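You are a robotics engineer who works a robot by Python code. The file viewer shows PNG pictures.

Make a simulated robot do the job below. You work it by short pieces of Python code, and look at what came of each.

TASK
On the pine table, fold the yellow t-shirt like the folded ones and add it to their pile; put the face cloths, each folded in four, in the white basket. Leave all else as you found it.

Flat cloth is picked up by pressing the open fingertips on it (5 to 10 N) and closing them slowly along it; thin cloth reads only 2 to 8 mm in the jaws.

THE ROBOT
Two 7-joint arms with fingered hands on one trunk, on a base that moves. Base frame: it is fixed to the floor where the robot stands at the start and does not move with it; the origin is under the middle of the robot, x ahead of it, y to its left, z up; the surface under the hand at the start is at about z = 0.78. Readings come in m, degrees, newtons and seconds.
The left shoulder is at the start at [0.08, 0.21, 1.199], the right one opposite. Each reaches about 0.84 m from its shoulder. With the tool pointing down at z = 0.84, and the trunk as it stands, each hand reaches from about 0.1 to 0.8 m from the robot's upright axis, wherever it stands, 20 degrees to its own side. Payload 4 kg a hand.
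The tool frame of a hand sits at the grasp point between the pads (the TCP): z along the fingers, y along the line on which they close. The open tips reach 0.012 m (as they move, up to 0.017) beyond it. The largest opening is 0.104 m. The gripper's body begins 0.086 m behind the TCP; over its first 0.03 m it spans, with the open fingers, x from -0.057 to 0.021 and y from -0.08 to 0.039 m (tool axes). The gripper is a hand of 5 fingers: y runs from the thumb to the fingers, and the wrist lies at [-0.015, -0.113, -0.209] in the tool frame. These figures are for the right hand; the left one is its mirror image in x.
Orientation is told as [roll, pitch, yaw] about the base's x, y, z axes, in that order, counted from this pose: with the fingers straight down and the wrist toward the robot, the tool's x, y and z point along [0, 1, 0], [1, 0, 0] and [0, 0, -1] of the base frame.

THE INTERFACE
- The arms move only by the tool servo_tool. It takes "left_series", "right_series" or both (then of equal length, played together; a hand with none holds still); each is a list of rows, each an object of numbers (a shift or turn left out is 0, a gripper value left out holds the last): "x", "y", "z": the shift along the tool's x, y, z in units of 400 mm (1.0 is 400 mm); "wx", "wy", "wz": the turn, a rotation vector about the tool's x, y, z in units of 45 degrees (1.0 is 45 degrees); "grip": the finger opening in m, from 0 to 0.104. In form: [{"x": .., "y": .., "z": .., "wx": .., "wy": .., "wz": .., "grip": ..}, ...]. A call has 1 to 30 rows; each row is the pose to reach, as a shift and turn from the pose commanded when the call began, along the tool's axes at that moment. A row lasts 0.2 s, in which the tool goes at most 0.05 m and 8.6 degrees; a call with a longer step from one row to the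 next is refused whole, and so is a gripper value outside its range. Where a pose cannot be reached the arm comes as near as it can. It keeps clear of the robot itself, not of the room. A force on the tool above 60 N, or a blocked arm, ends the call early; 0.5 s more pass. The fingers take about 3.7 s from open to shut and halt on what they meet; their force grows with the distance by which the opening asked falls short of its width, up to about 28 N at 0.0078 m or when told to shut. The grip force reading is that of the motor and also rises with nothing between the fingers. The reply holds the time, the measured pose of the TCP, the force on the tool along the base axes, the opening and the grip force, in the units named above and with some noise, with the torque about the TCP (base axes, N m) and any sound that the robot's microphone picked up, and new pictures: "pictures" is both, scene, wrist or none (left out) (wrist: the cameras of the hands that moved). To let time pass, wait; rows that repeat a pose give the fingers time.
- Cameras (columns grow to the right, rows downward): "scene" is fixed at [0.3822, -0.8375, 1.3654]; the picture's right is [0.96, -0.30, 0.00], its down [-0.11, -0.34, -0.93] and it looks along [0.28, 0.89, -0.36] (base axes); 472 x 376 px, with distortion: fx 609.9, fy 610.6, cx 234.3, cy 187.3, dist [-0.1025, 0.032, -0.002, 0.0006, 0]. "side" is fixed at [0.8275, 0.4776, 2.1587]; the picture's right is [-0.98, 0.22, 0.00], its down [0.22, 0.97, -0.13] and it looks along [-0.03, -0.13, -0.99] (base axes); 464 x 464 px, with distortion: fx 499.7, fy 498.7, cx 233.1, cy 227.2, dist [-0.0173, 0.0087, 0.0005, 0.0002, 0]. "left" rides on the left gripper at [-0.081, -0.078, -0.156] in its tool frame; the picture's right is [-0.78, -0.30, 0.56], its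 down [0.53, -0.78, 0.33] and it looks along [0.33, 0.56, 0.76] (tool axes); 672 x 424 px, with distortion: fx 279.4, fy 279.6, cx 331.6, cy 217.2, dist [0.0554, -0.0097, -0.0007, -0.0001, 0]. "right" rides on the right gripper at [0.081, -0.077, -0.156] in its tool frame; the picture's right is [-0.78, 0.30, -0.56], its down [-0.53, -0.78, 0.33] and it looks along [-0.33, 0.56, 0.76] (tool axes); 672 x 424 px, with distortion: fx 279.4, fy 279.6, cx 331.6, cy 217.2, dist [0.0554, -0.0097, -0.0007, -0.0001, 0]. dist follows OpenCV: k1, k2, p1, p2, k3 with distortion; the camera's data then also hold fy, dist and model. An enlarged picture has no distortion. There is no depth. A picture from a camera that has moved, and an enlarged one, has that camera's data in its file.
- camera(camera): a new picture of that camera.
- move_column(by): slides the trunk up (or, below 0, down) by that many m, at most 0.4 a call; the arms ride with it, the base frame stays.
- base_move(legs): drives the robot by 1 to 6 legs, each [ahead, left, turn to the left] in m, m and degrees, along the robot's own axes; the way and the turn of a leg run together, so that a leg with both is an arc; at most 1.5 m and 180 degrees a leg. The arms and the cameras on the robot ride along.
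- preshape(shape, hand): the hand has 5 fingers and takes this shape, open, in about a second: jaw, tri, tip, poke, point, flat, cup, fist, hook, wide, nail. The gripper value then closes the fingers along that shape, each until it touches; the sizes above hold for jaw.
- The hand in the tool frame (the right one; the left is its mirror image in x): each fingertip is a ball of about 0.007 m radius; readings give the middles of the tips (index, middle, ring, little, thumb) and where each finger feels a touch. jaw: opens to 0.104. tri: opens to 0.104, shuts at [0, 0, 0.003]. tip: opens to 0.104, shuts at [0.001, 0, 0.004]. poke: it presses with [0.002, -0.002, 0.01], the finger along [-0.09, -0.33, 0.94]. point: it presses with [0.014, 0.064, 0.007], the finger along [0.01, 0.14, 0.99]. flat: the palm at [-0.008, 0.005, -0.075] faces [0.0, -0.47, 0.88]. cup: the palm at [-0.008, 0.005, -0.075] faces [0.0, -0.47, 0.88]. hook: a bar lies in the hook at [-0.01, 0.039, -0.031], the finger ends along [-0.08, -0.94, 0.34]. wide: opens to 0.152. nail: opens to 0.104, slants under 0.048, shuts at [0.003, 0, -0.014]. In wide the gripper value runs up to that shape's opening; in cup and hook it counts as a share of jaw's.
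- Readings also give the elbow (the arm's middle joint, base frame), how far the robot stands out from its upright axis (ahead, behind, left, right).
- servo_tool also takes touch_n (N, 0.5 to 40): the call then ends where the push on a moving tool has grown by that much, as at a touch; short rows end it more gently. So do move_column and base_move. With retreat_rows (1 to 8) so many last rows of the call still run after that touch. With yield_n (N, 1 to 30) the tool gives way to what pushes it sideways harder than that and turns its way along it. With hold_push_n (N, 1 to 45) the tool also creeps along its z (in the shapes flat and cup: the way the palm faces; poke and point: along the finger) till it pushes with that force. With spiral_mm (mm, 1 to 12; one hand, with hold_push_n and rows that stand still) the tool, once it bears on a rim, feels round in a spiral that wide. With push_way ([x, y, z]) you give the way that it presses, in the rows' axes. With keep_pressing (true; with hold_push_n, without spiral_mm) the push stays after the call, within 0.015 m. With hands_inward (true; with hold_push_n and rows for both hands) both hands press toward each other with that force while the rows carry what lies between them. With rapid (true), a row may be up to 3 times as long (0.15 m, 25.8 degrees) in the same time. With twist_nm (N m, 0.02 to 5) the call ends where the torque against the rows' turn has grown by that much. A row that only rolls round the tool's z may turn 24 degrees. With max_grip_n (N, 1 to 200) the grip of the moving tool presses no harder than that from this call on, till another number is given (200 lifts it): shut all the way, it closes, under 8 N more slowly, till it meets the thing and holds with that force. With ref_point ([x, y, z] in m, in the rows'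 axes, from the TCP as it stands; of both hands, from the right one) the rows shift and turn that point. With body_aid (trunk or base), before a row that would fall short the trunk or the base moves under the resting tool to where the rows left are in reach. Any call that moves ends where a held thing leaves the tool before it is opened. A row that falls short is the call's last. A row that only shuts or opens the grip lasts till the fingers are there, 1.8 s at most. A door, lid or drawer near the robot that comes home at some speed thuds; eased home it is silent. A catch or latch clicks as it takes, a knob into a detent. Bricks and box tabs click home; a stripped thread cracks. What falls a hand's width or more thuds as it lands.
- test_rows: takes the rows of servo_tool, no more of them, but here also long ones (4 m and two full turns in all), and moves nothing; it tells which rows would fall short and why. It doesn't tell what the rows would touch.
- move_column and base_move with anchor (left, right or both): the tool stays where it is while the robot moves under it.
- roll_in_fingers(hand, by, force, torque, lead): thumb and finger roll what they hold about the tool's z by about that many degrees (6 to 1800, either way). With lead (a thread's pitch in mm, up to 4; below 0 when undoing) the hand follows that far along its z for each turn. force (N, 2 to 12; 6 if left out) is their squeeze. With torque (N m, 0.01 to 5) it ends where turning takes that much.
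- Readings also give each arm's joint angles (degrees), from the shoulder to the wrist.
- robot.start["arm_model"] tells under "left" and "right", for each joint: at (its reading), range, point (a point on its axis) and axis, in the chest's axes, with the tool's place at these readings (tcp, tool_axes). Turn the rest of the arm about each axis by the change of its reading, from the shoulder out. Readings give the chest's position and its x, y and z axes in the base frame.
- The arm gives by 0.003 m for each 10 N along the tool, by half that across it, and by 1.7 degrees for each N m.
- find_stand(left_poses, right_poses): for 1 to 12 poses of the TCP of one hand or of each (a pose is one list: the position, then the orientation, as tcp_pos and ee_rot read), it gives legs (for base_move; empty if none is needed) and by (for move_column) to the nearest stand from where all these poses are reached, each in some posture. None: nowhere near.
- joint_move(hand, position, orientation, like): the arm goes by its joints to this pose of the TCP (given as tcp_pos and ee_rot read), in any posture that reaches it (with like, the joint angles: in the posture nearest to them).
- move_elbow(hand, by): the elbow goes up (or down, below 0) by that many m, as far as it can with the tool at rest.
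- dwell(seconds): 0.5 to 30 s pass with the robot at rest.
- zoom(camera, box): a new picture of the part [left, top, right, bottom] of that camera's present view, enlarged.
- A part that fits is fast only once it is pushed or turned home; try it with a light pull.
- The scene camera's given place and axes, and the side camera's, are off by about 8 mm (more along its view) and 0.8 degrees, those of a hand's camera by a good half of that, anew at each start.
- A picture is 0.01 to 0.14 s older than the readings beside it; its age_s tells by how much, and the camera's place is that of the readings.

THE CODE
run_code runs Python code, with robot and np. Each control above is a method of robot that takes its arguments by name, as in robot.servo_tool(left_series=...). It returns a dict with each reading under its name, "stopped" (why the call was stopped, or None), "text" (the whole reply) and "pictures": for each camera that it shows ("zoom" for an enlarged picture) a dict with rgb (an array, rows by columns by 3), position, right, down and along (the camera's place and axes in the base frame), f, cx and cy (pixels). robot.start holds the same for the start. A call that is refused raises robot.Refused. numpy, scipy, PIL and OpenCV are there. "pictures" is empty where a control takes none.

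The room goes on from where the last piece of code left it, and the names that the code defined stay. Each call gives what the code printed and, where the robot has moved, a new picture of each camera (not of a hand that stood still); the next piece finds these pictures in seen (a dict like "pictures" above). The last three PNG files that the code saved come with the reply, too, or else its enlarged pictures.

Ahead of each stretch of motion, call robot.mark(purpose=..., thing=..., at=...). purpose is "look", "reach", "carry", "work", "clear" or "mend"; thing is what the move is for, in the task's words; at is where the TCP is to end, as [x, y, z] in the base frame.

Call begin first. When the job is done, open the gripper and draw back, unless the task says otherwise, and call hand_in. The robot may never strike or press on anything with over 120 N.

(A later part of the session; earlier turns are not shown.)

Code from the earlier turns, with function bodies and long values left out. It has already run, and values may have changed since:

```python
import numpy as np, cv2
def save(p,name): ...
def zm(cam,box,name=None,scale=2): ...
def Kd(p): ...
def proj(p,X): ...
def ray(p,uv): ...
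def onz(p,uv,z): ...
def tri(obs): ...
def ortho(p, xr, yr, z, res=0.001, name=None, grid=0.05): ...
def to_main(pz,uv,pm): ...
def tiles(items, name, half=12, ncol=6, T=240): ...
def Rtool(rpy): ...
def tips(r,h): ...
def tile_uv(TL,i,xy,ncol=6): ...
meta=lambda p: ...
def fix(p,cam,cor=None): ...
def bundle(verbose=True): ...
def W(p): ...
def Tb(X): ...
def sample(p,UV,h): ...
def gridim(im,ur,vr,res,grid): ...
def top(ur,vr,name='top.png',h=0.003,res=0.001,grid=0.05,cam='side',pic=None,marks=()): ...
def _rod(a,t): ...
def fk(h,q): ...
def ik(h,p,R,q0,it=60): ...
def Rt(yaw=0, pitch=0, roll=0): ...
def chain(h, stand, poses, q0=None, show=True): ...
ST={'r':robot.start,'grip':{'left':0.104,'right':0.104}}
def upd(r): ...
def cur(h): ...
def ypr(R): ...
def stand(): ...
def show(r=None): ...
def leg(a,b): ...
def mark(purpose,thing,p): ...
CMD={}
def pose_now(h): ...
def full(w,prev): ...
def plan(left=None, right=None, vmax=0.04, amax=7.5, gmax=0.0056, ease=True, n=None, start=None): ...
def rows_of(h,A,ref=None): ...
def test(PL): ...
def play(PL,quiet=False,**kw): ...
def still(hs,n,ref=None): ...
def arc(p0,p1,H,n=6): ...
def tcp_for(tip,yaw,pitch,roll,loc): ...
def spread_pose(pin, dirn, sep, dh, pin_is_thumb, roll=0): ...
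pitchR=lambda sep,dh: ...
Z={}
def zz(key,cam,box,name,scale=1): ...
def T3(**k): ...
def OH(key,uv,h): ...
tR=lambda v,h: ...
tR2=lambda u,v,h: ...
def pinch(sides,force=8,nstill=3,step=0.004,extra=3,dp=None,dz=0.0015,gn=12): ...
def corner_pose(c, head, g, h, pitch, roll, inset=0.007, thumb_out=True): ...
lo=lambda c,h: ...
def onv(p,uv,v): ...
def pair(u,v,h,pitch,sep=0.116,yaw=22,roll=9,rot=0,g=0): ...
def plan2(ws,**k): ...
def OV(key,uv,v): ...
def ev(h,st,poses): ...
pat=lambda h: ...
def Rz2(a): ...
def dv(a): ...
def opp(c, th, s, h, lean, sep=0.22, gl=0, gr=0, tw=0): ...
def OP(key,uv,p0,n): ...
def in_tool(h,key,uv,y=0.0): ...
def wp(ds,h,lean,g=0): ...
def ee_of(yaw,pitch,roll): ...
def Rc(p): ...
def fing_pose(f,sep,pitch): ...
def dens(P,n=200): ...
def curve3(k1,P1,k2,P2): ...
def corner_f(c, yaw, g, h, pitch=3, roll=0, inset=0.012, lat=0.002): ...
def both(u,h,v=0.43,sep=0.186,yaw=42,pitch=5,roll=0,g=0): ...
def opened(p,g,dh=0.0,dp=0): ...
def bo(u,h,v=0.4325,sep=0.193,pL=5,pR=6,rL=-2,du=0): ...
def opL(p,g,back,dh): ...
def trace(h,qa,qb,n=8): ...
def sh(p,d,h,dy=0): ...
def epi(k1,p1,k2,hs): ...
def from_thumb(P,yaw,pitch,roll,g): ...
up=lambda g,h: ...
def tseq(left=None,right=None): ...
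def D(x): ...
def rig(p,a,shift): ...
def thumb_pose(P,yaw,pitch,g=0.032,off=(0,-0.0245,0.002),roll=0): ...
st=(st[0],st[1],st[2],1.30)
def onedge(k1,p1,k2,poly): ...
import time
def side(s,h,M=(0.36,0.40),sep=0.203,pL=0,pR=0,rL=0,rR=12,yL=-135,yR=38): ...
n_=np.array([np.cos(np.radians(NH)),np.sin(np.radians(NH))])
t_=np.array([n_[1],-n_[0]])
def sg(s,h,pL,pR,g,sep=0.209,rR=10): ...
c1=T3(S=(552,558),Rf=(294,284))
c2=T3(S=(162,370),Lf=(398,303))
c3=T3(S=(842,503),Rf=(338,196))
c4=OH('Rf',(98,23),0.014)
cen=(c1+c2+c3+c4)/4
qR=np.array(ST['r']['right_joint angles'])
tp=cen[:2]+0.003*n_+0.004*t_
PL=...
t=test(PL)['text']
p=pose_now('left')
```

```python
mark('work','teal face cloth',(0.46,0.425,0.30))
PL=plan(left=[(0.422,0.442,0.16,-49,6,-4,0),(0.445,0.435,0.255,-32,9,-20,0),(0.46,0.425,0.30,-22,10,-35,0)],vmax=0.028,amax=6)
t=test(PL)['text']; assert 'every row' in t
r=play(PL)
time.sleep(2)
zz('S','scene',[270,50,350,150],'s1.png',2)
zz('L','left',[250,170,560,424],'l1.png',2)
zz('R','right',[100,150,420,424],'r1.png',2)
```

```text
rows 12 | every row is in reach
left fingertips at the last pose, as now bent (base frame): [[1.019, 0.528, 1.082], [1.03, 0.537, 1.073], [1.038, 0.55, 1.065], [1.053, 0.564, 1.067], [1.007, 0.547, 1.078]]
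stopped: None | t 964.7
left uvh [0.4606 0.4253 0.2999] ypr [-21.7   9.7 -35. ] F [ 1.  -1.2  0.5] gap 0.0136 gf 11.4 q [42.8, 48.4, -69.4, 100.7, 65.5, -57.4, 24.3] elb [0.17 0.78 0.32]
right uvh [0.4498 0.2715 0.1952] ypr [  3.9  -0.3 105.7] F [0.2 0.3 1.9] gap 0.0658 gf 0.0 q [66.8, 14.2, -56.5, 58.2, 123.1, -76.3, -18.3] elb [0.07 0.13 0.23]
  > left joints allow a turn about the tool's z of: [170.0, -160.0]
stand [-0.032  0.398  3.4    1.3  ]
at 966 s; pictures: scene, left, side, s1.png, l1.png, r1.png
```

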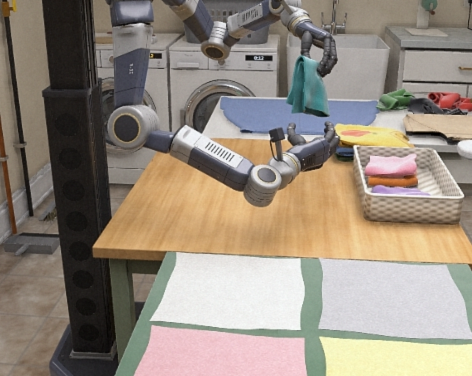

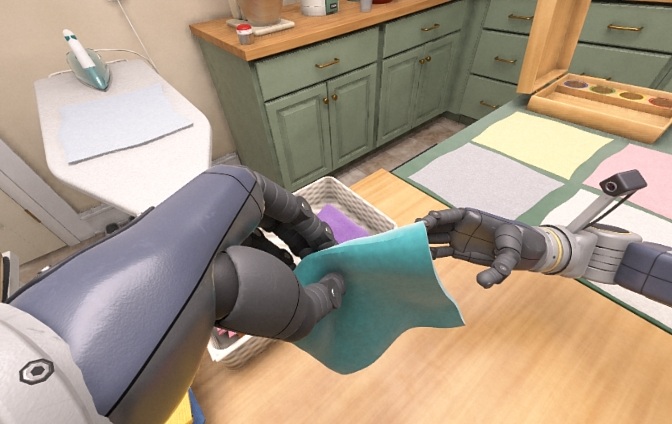

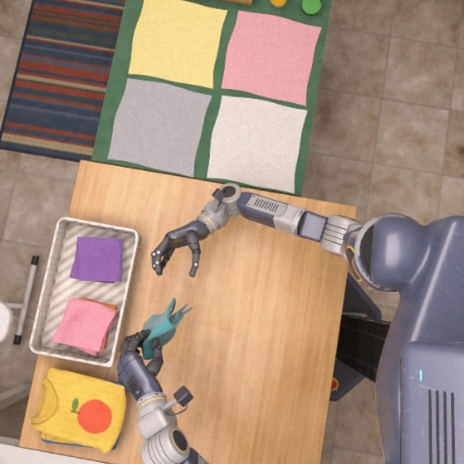

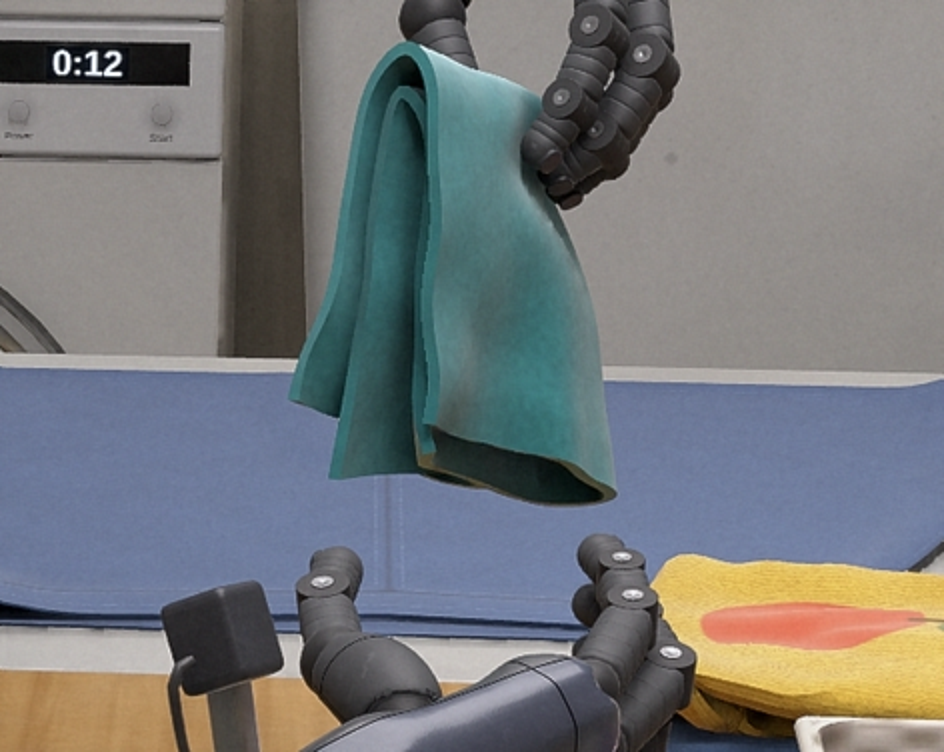

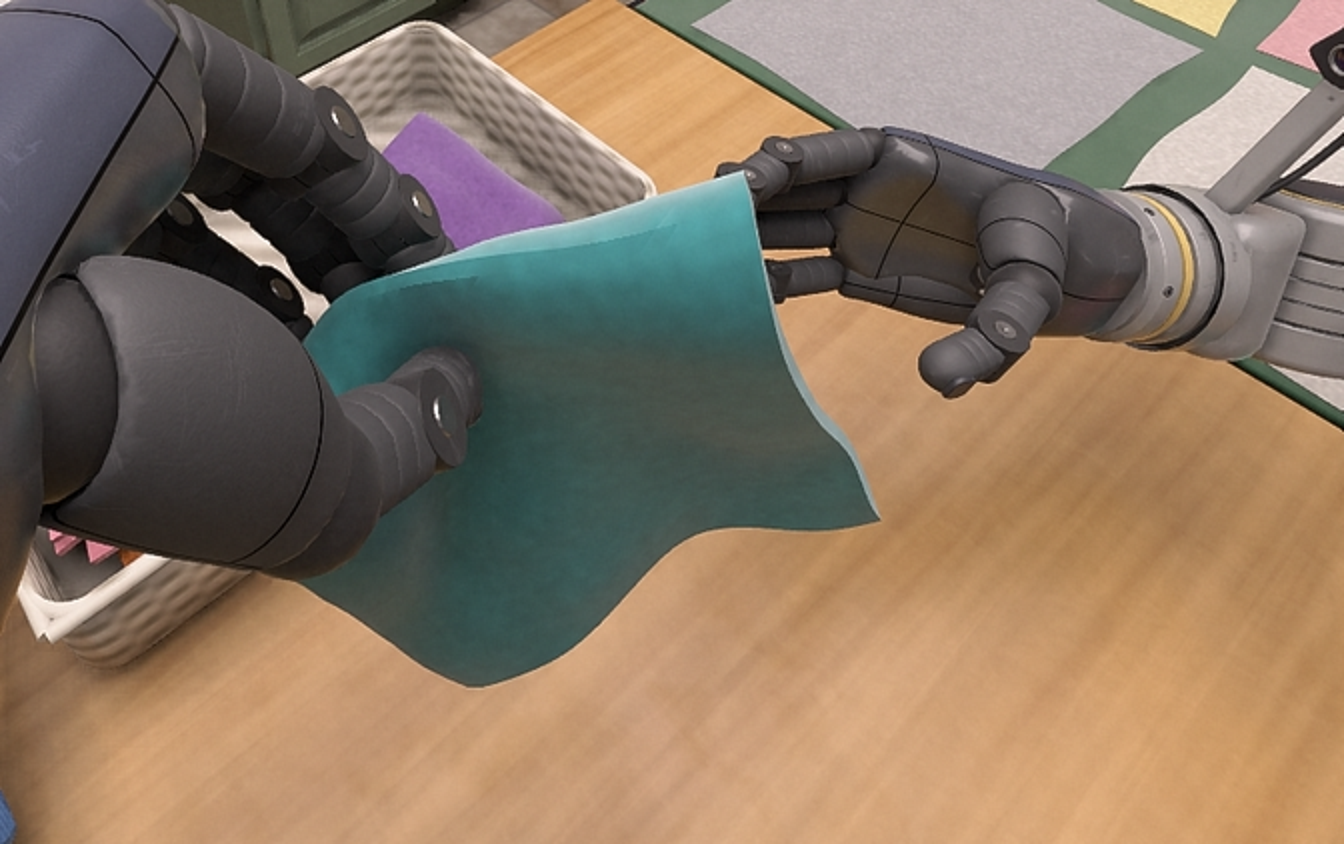

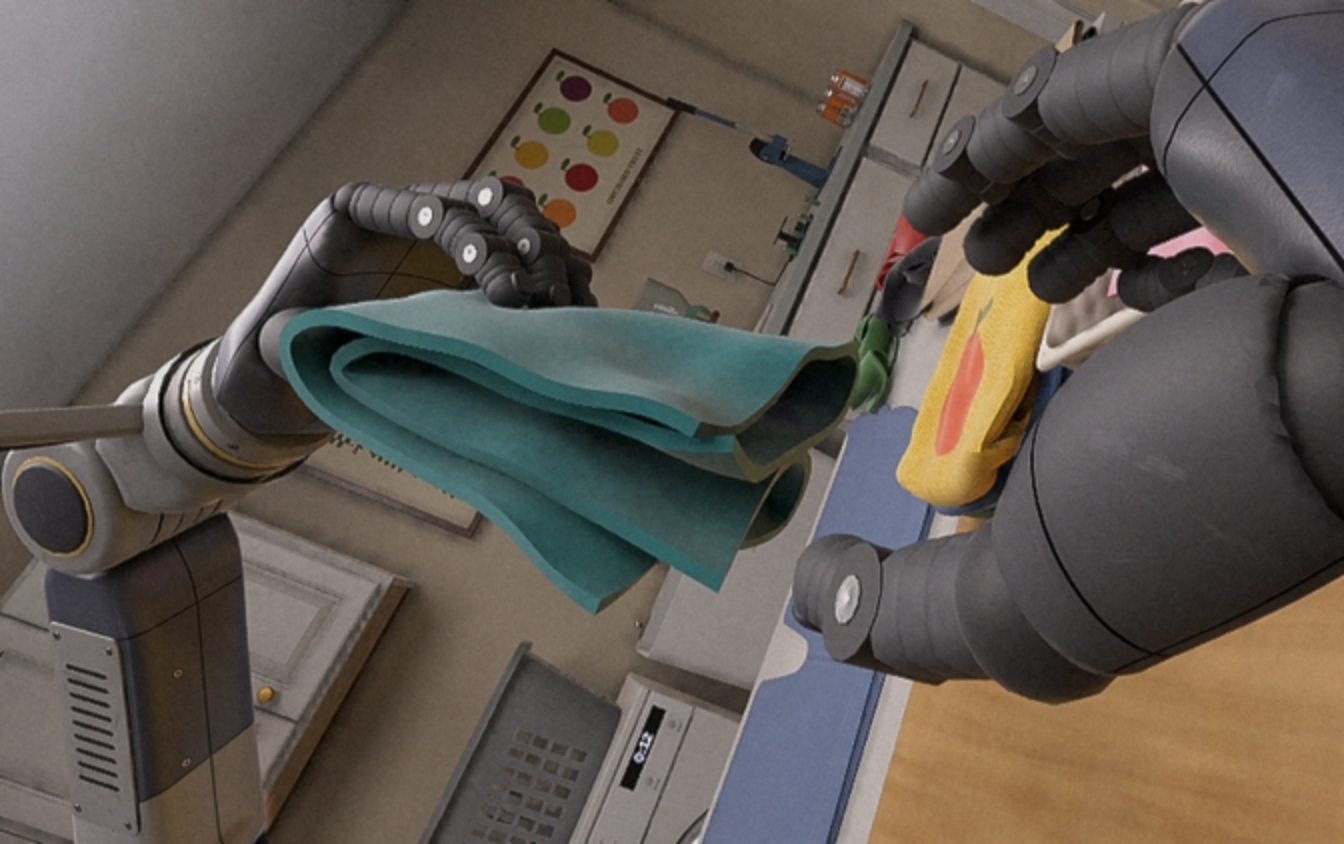

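```python
k1=T3(S=(291,400),R=(597,612),L=(880,520))
k2=T3(S=(334,478),R=(718,590))
k3=T3(S=(428,455),R=(736,445))
k4=T3(S=(431,425),R=(697,432))
f1=T3(S=(408,43),R=(283,335),L=(745,173))
s1=T3(S=(617,493),R=(856,350))
s2=T3(R=(790,525),L=(478,686))
m1=T3(R=(700,540),L=(700,533))
```

```text
[0.3918 0.3495 0.2318] [np.float64(0.0008), np.float64(0.0004), np.float64(0.0006)]
[0.4068 0.3536 0.2059] [np.float64(0.0005), np.float64(0.0005)]
[0.4373 0.3379 0.2178] [np.float64(0.0005), np.float64(0.0005)]
[0.4374 0.3401 0.2276] [np.float64(0.0002), np.float64(0.0002)]
[0.427  0.3818 0.342 ] [np.float64(0.0013), np.float64(0.0014), np.float64(0.0022)]
[0.5036 0.4174 0.1856] [np.float64(0.0008), np.float64(0.0008)]
[0.4388 0.4369 0.1811] [np.float64(0.0022), np.float64(0.0022)]
[0.4189 0.376  0.2138] [np.float64(0.0008), np.float64(0.0008)]
at 966 s; pictures: none, as the robot has not moved
```

```python
mark('reach','teal face cloth',(0.4495,0.3555,0.244))
Lp=(0.46,0.425,0.30,-2,10,-35,0)
PL=plan(left=[Lp,Lp],right=[(0.441,0.295,0.22,-8,0,109,0.076),(0.4495,0.3555,0.244,-10,0,111,0.076)],vmax=0.02,amax=5)
t=test(PL)['text']; assert 'every row' in t
r=play(PL)
time.sleep(1.5)
zz('S','scene',[270,50,350,150],'s1.png',2)
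zz('L','left',[300,170,560,380],'l1.png',2)
zz('R','right',[170,150,450,400],'r1.png',2)
```

```text
rows 10 | every row is in reach
left fingertips at the last pose, as now bent (base frame): [[1.023, 0.53, 1.082], [1.029, 0.542, 1.073], [1.034, 0.558, 1.065], [1.042, 0.576, 1.067], [1.006, 0.545, 1.078]]
right fingertips at the last pose, as now bent (base frame): [[1.011, 0.462, 1.032], [1.015, 0.467, 1.016], [1.016, 0.469, 0.998], [1.016, 0.462, 0.98], [0.944, 0.506, 1.025]]
stopped: None | t 968.7
left uvh [0.4603 0.4256 0.2998] ypr [ -2.1  10.3 -35. ] F [ 1.5 -0.5  1.3] gap 0.0136 gf 12.2 q [42.1, 40.0, -71.7, 112.0, 33.3, -61.5, 52.8] elb [0.15 0.76 0.29]
right uvh [0.4494 0.3551 0.2445] ypr [ -9.7   0.3 111. ] F [-0.1  2.8  2.2] gap 0.0765 gf 0.1 q [77.2, -12.3, -58.0, 78.4, 108.9, -64.1, -17.6] elb [0.02 0.26 0.23]
  > left joints allow a turn about the tool's z of: [200.0, -120.0]
  > right joints allow a turn about the tool's z of: [170.0, -20.0]
stand [-0.032  0.398  3.4    1.3  ]
at 969 s; pictures: scene, right, left, side, s1.png, l1.png, r1.png
```

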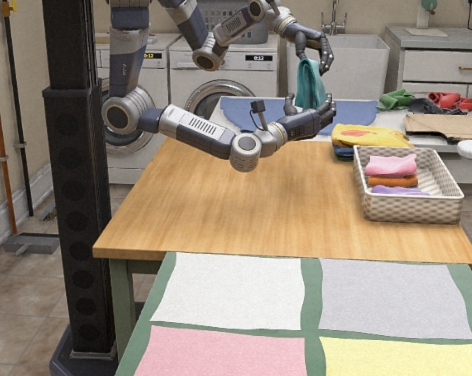

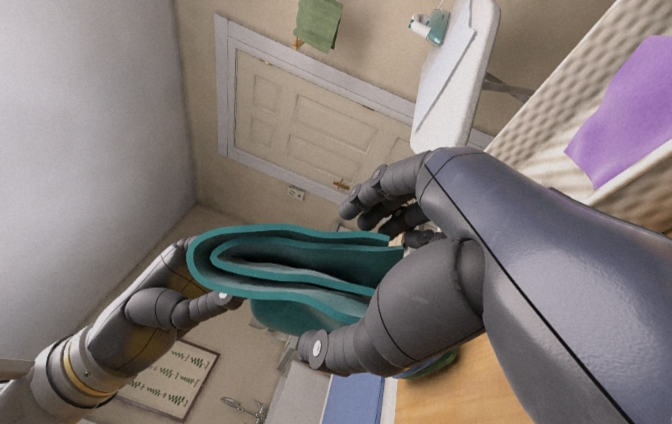

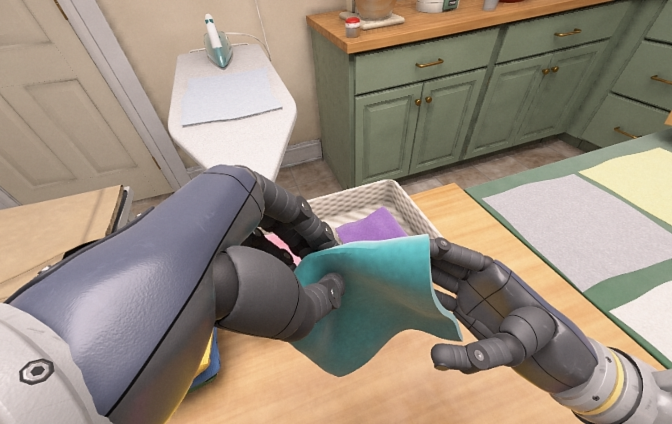

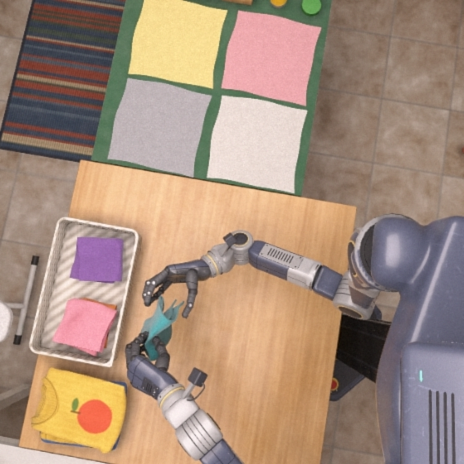

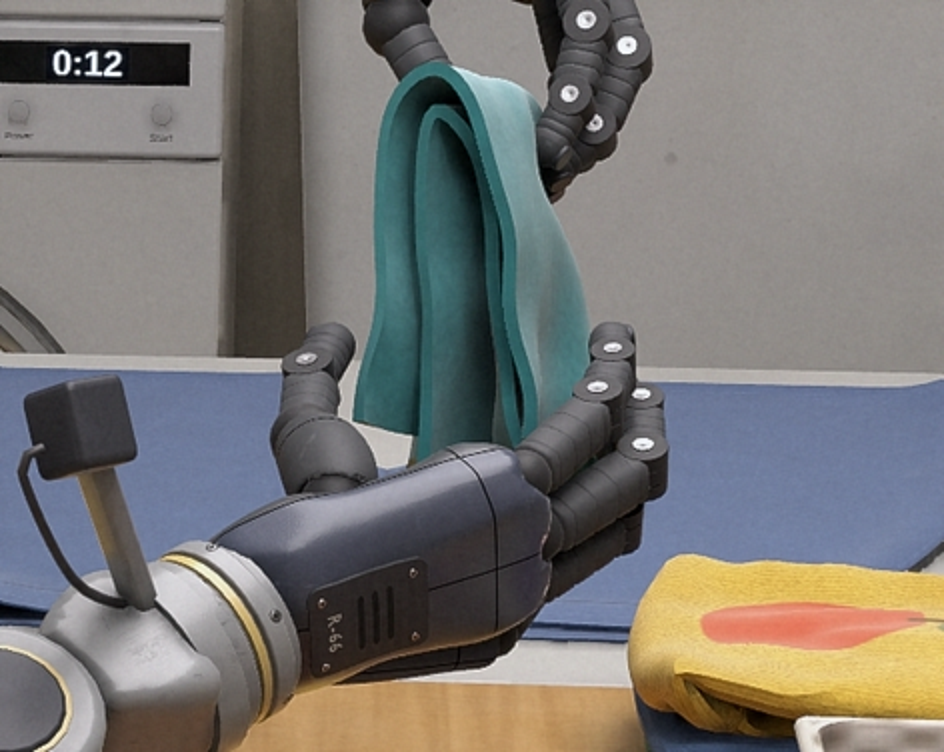

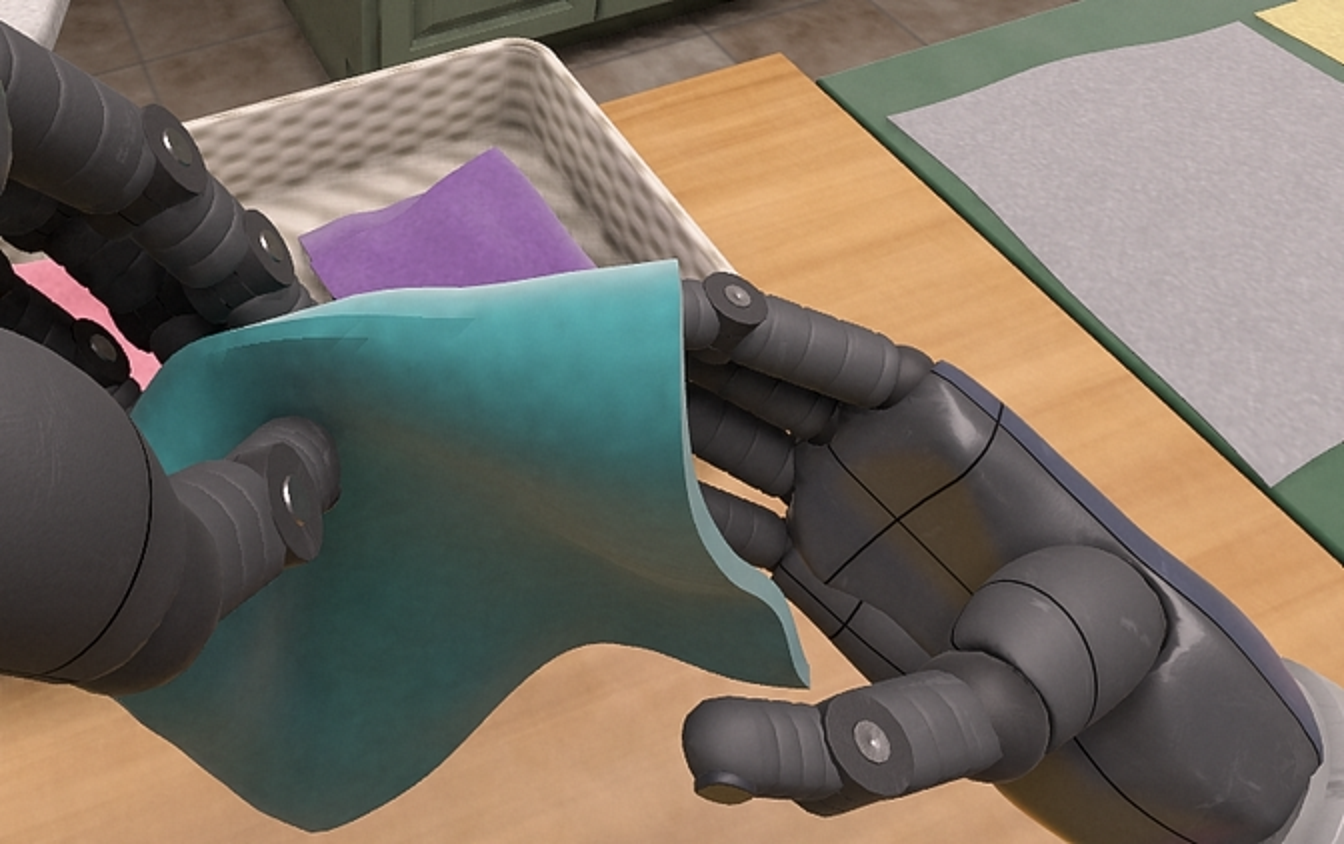

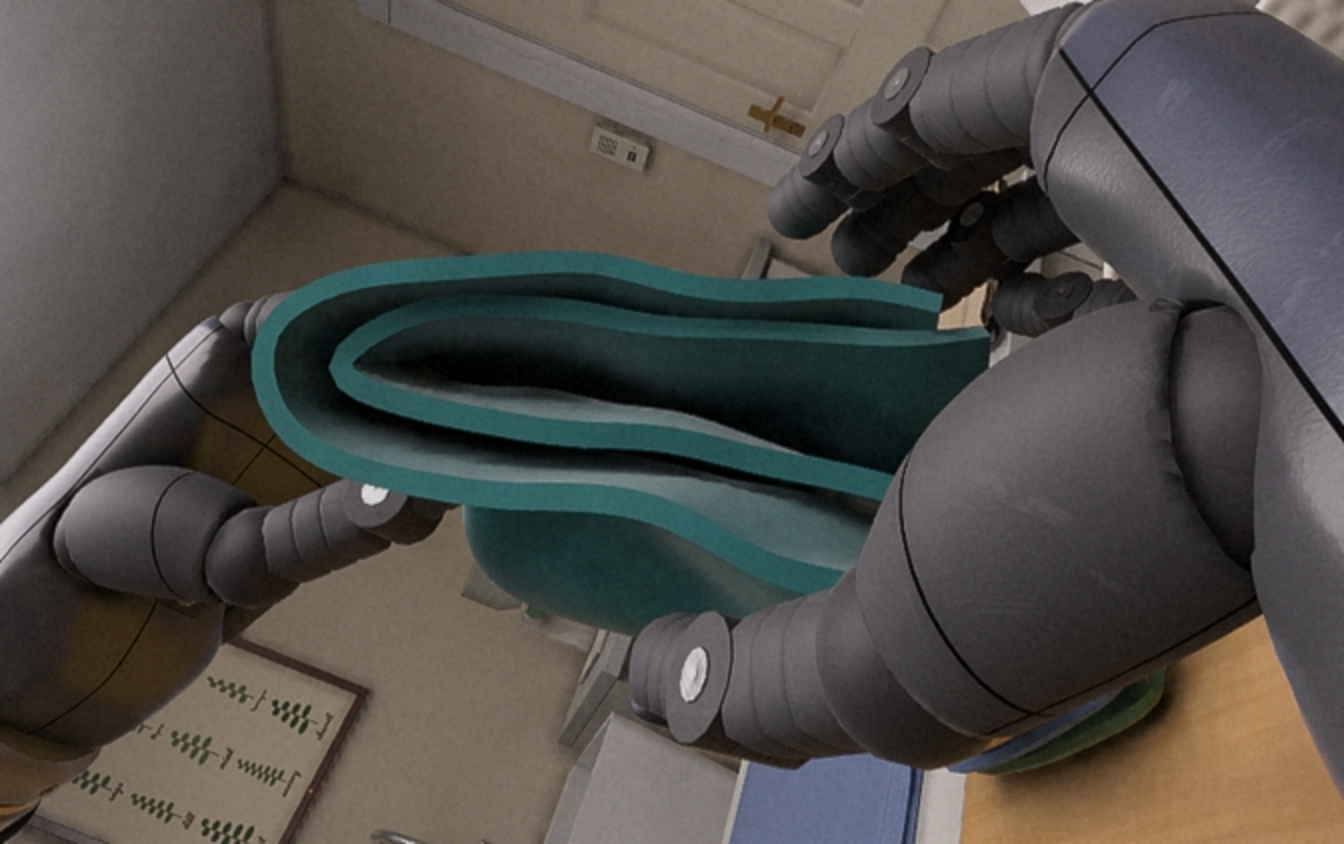

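```python
p=pose_now('right'); Rr_=Rt(*p[3:6])
def tool(P): return (Rr_.T@(np.array(P)-p[:3])).round(4)
k1=T3(S=(358,420),L=(808,686)); print('k1',tool(k1))
e1=T3(S=(375,330),L=(745,575)); print('e1',tool(e1))
f1=T3(S=(438,63),R=(253,365),L=(678,261)); print('f1',tool(f1))
k4=T3(S=(528,432),R=(940,302)); print('k4',tool(k4))
e4=T3(S=(508,275),R=(590,262)); print('e4',tool(e4))
```

```text
[0.4133 0.3389 0.2286] [np.float64(0.0009), np.float64(0.0009)]
k1 [-0.0068 -0.0329 -0.0262]
[0.4221 0.351  0.2566] [np.float64(0.0037), np.float64(0.0037)]
e1 [ 0.0146 -0.0261 -0.0037]
[0.4343 0.3772 0.3378] [np.float64(0.0017), np.float64(0.005), np.float64(0.0048)]
f1 [ 0.0803 -0.018   0.0514]
[0.4681 0.3328 0.2263] [np.float64(0.0014), np.float64(0.0014)]
k4 [-0.0103  0.0221 -0.0242]
[0.4576 0.3436 0.2806] [np.float64(0.0051), np.float64(0.0051)]
e4 [0.0372 0.0103 0.0036]
at 969 s; pictures: none, as the robot has not moved
```

```python
d=Rr_@np.array([-0.002,-0.002,0.003])
A=np.array([np.r_[p[:3]+d*min(i/6,1),p[3:6],max(0.076*(1-i/14),0)] for i in range(1,16)])
mark('work','teal face cloth',tuple(A[-1][:3]))
r=play({'right':A},max_grip_n=12)
zz('S','scene',[270,50,350,150],'s1.png',2)
zz('L','left',[300,170,560,380],'l1.png',2)
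zz('R','right',[170,150,450,400],'r1.png',2)
```

```text
stopped: None | t 973.7
left uvh [0.4603 0.4256 0.2998] ypr [ -2.1  10.3 -35. ] F [ 1.5 -0.6  1.3] gap 0.0136 gf 12.2 q [42.1, 40.0, -71.7, 112.0, 33.3, -61.5, 52.8] elb [0.15 0.76 0.29]
right uvh [0.4475 0.3589 0.2435] ypr [ -9.7   0.3 111. ] F [-0.8  1.6  0.6] gap 0.0162 gf 11.9 q [76.9, -13.0, -57.5, 78.5, 108.4, -64.2, -18.0] elb [0.02 0.26 0.23]
  > left_mean force: [1.18, -1.07, 1.28]
  > right_mean force: [-0.12, 1.79, 0.68]
  > right joints allow a turn about the tool's z of: [170.0, -20.0]
stand [-0.032  0.398  3.4    1.3  ]
at 974 s; pictures: scene, right, side, s1.png, l1.png, r1.png
```

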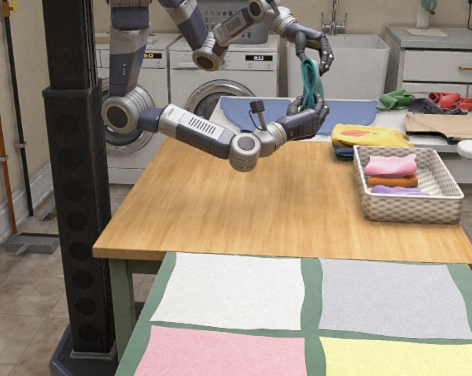

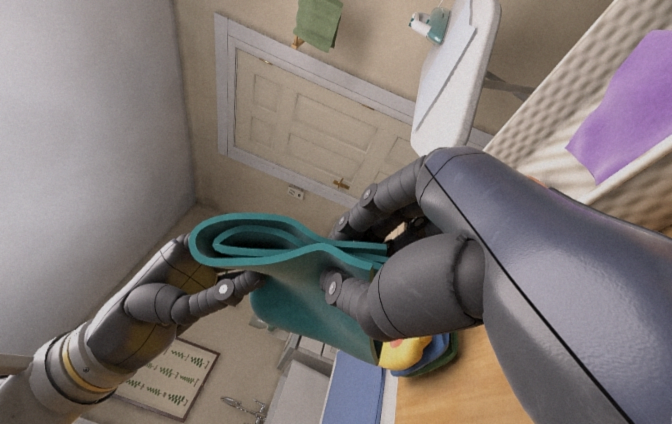

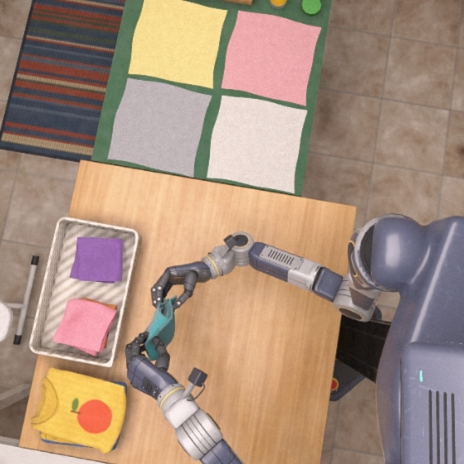

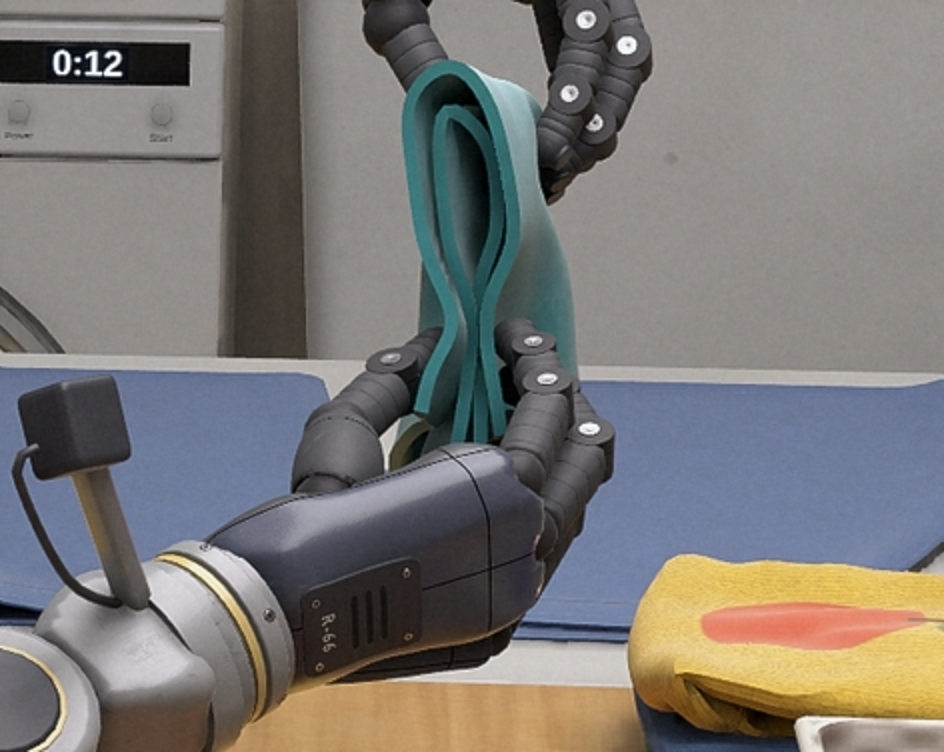

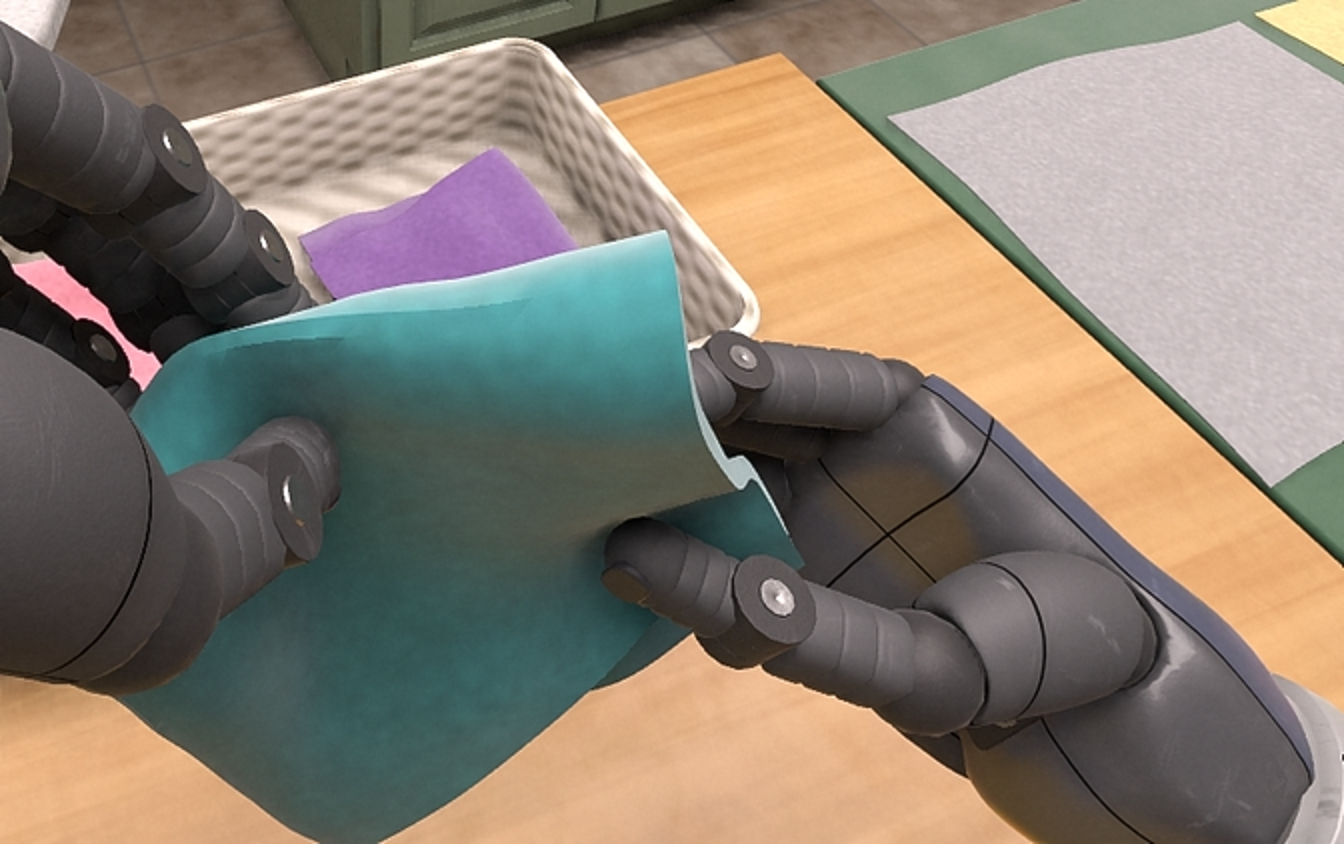

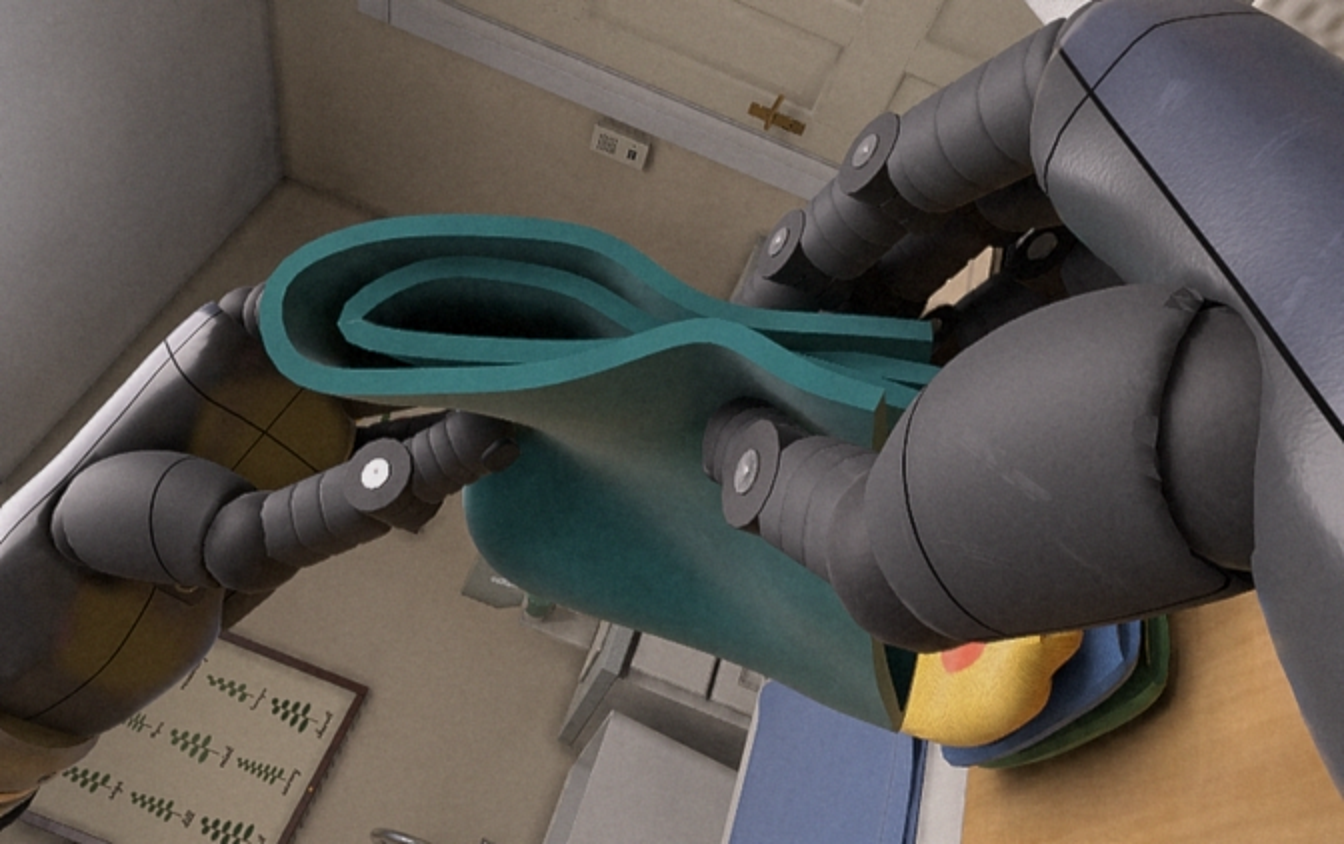

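```python
piv=np.array([0.454,0.392,0.272]); pL_=pose_now('left'); pR_=pose_now('right')
ws=[(rig(pL_,a,np.array([0,0,0.015])*a/-58),rig(pR_,a,np.array([0,0,0.015])*a/-58)) for a in(-20,-40,-58)]
for w in ws: print(np.round(w[0],3),np.round(w[1],3))
l=np.array(ws[-1][0]); rr=np.array(ws[-1][1])
def sh(p,d,g=None,**k):
    q=np.array(p,float); q[:3]+=d
    if g is not None: q[6]=g
    for kk,v in k.items(): q[{'yaw':3,'pitch':4,'roll':5}[kk]]=v
    return tuple(q)
ws2=[(sh(l,(0,0.004,0),0.05),sh(rr,(0,0,0.002),roll=rr[5]-2)),(sh(l,(0,0.06,0.0),0.058),sh(rr,(0.003,-0.004,0.003),roll=30,yaw=-2)),(sh(l,(-0.03,0.14,0.0),0.058,roll=-70,yaw=-5),(0.47,0.33,0.30,12,5,2,0))]
for w in ws2: print(np.round(w[0],3),np.round(w[1],3))
PLa=plan2(ws,vmax=0.025,amax=6.5); t=test(PLa)['text']
tseq(left=[w[0] for w in ws+ws2],right=[w[1] for w in ws+ws2])
tseq(right=[w[1] for w in ws+ws2]+[(0.58,0.31,0.25,30,28,0,0),(0.712,0.30,0.18,42,47,0,0),(0.672,0.27,0.10,42,42,0,0),(0.642,0.245,0.07,42,36,0,0),(0.598,0.2,0.115,42,20,0,0.04)])
```

```text
[  0.46    0.433   0.292   1.589  10.39  -55.334   0.   ] [ 0.447  0.351  0.262 -9.024  3.586 91.258  0.   ]
[  0.46    0.436   0.282   5.075   9.215 -75.599   0.   ] [ 0.447  0.348  0.282 -7.268  6.449 71.385  0.   ]
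[  0.46    0.433   0.273   7.677   7.2   -93.673   0.   ] [ 0.447  0.35   0.3   -4.92   8.375 53.335  0.   ]
[ 4.6000e-01  4.3700e-01  2.7300e-01  7.6770e+00  7.2000e+00 -9.3673e+01
  5.0000e-02] [ 0.447  0.35   0.302 -4.92   8.375 51.335  0.   ]
[ 4.6000e-01  4.9300e-01  2.7300e-01  7.6770e+00  7.2000e+00 -9.3673e+01
  5.8000e-02] [ 0.45   0.346  0.303 -2.     8.375 30.     0.   ]
[ 4.30e-01  5.73e-01  2.73e-01 -5.00e+00  7.20e+00 -7.00e+01  5.80e-02] [ 0.47  0.33  0.3  12.    5.    2.    0.  ]
rows 11 | every row is in reach
left fingertips at the last pose, as now bent (base frame): [[1.028, 0.543, 1.061], [1.029, 0.542, 1.045], [1.028, 0.544, 1.027], [1.033, 0.555, 1.011], [1.008, 0.551, 1.051]]
right fingertips at the last pose, as now bent (base frame): [[0.99, 0.477, 1.085], [0.987, 0.466, 1.072], [0.98, 0.457, 1.06], [0.973, 0.438, 1.055], [0.967, 0.483, 1.08]]
every row is in reach
left fingertips at the last pose, as now bent (base frame): [[1.051, 0.679, 1.059], [1.055, 0.683, 1.044], [1.057, 0.692, 1.028], [1.066, 0.707, 1.018], [1.034, 0.694, 1.051]]
right fingertips at the last pose, as now bent (base frame): [[1.003, 0.453, 1.078], [1.001, 0.437, 1.078], [0.994, 0.421, 1.079], [0.991, 0.405, 1.091], [0.979, 0.454, 1.078]]
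every row is in reach
right fingertips at the last pose, as now bent (base frame): [[1.068, 0.293, 0.896], [1.074, 0.277, 0.897], [1.075, 0.26, 0.897], [1.078, 0.244, 0.91], [1.048, 0.281, 0.89]]
at 974 s; pictures: scene, side
```

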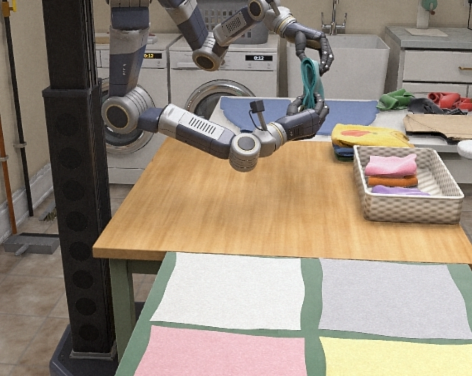

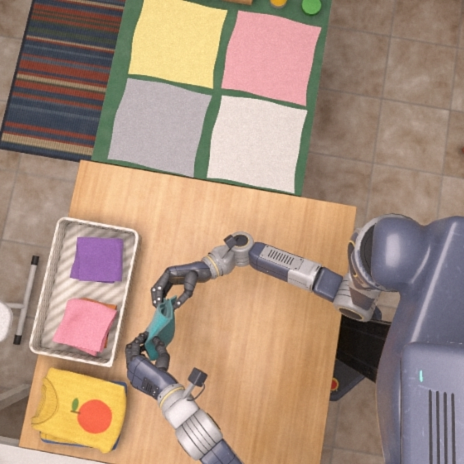

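```python
r=play(PLa,quiet=True)
assert not r['stopped']
mark('clear','teal face cloth',ws2[-1][0][:3])
PLb=plan2(ws2,vmax=0.03,amax=6.5); t=test(PLb)['text']; assert 'every row' in t
r=play(PLb)
time.sleep(1.5)
zz('S','scene',[270,50,370,170],'s1.png',2)
zz('L','left',[250,100,600,424],'l1.png',2)
zz('R','right',[150,150,450,424],'r1.png',2)
```

```text
rows 20 | every row is in reach
left fingertips at the last pose, as now bent (base frame): [[1.051, 0.68, 1.06], [1.055, 0.684, 1.045], [1.058, 0.693, 1.029], [1.067, 0.708, 1.019], [1.034, 0.695, 1.053]]
right fingertips at the last pose, as now bent (base frame): [[1.003, 0.455, 1.077], [1.001, 0.438, 1.078], [0.993, 0.422, 1.08], [0.991, 0.407, 1.092], [0.979, 0.455, 1.078]]
stopped: None | t 981.0
left uvh [0.4297 0.5745 0.274 ] ypr [ -5.1   6.9 -69.9] F [ 1.9 -3.8  0.8] gap 0.0563 gf 0.1 q [80.7, 31.9, -75.9, 90.1, 104.3, -63.4, -3.5] elb [0.03 0.77 0.26]
right uvh [0.4694 0.3309 0.2996] ypr [12.1  5.   1.8] F [ 1.3  0.5 -1.1] gap 0.0144 gf 12.3 q [33.4, 49.6, -62.9, 112.5, 26.2, -92.5, 39.7] elb [0.24 0.06 0.32]
  > left joints allow a turn about the tool's z of: [100.0, -180.0]
  > right joints allow a turn about the tool's z of: [40.0, -210.0]
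stand [-0.032  0.398  3.4    1.3  ]
at 982 s; pictures: scene, right, left, side, s1.png, l1.png, r1.png
```

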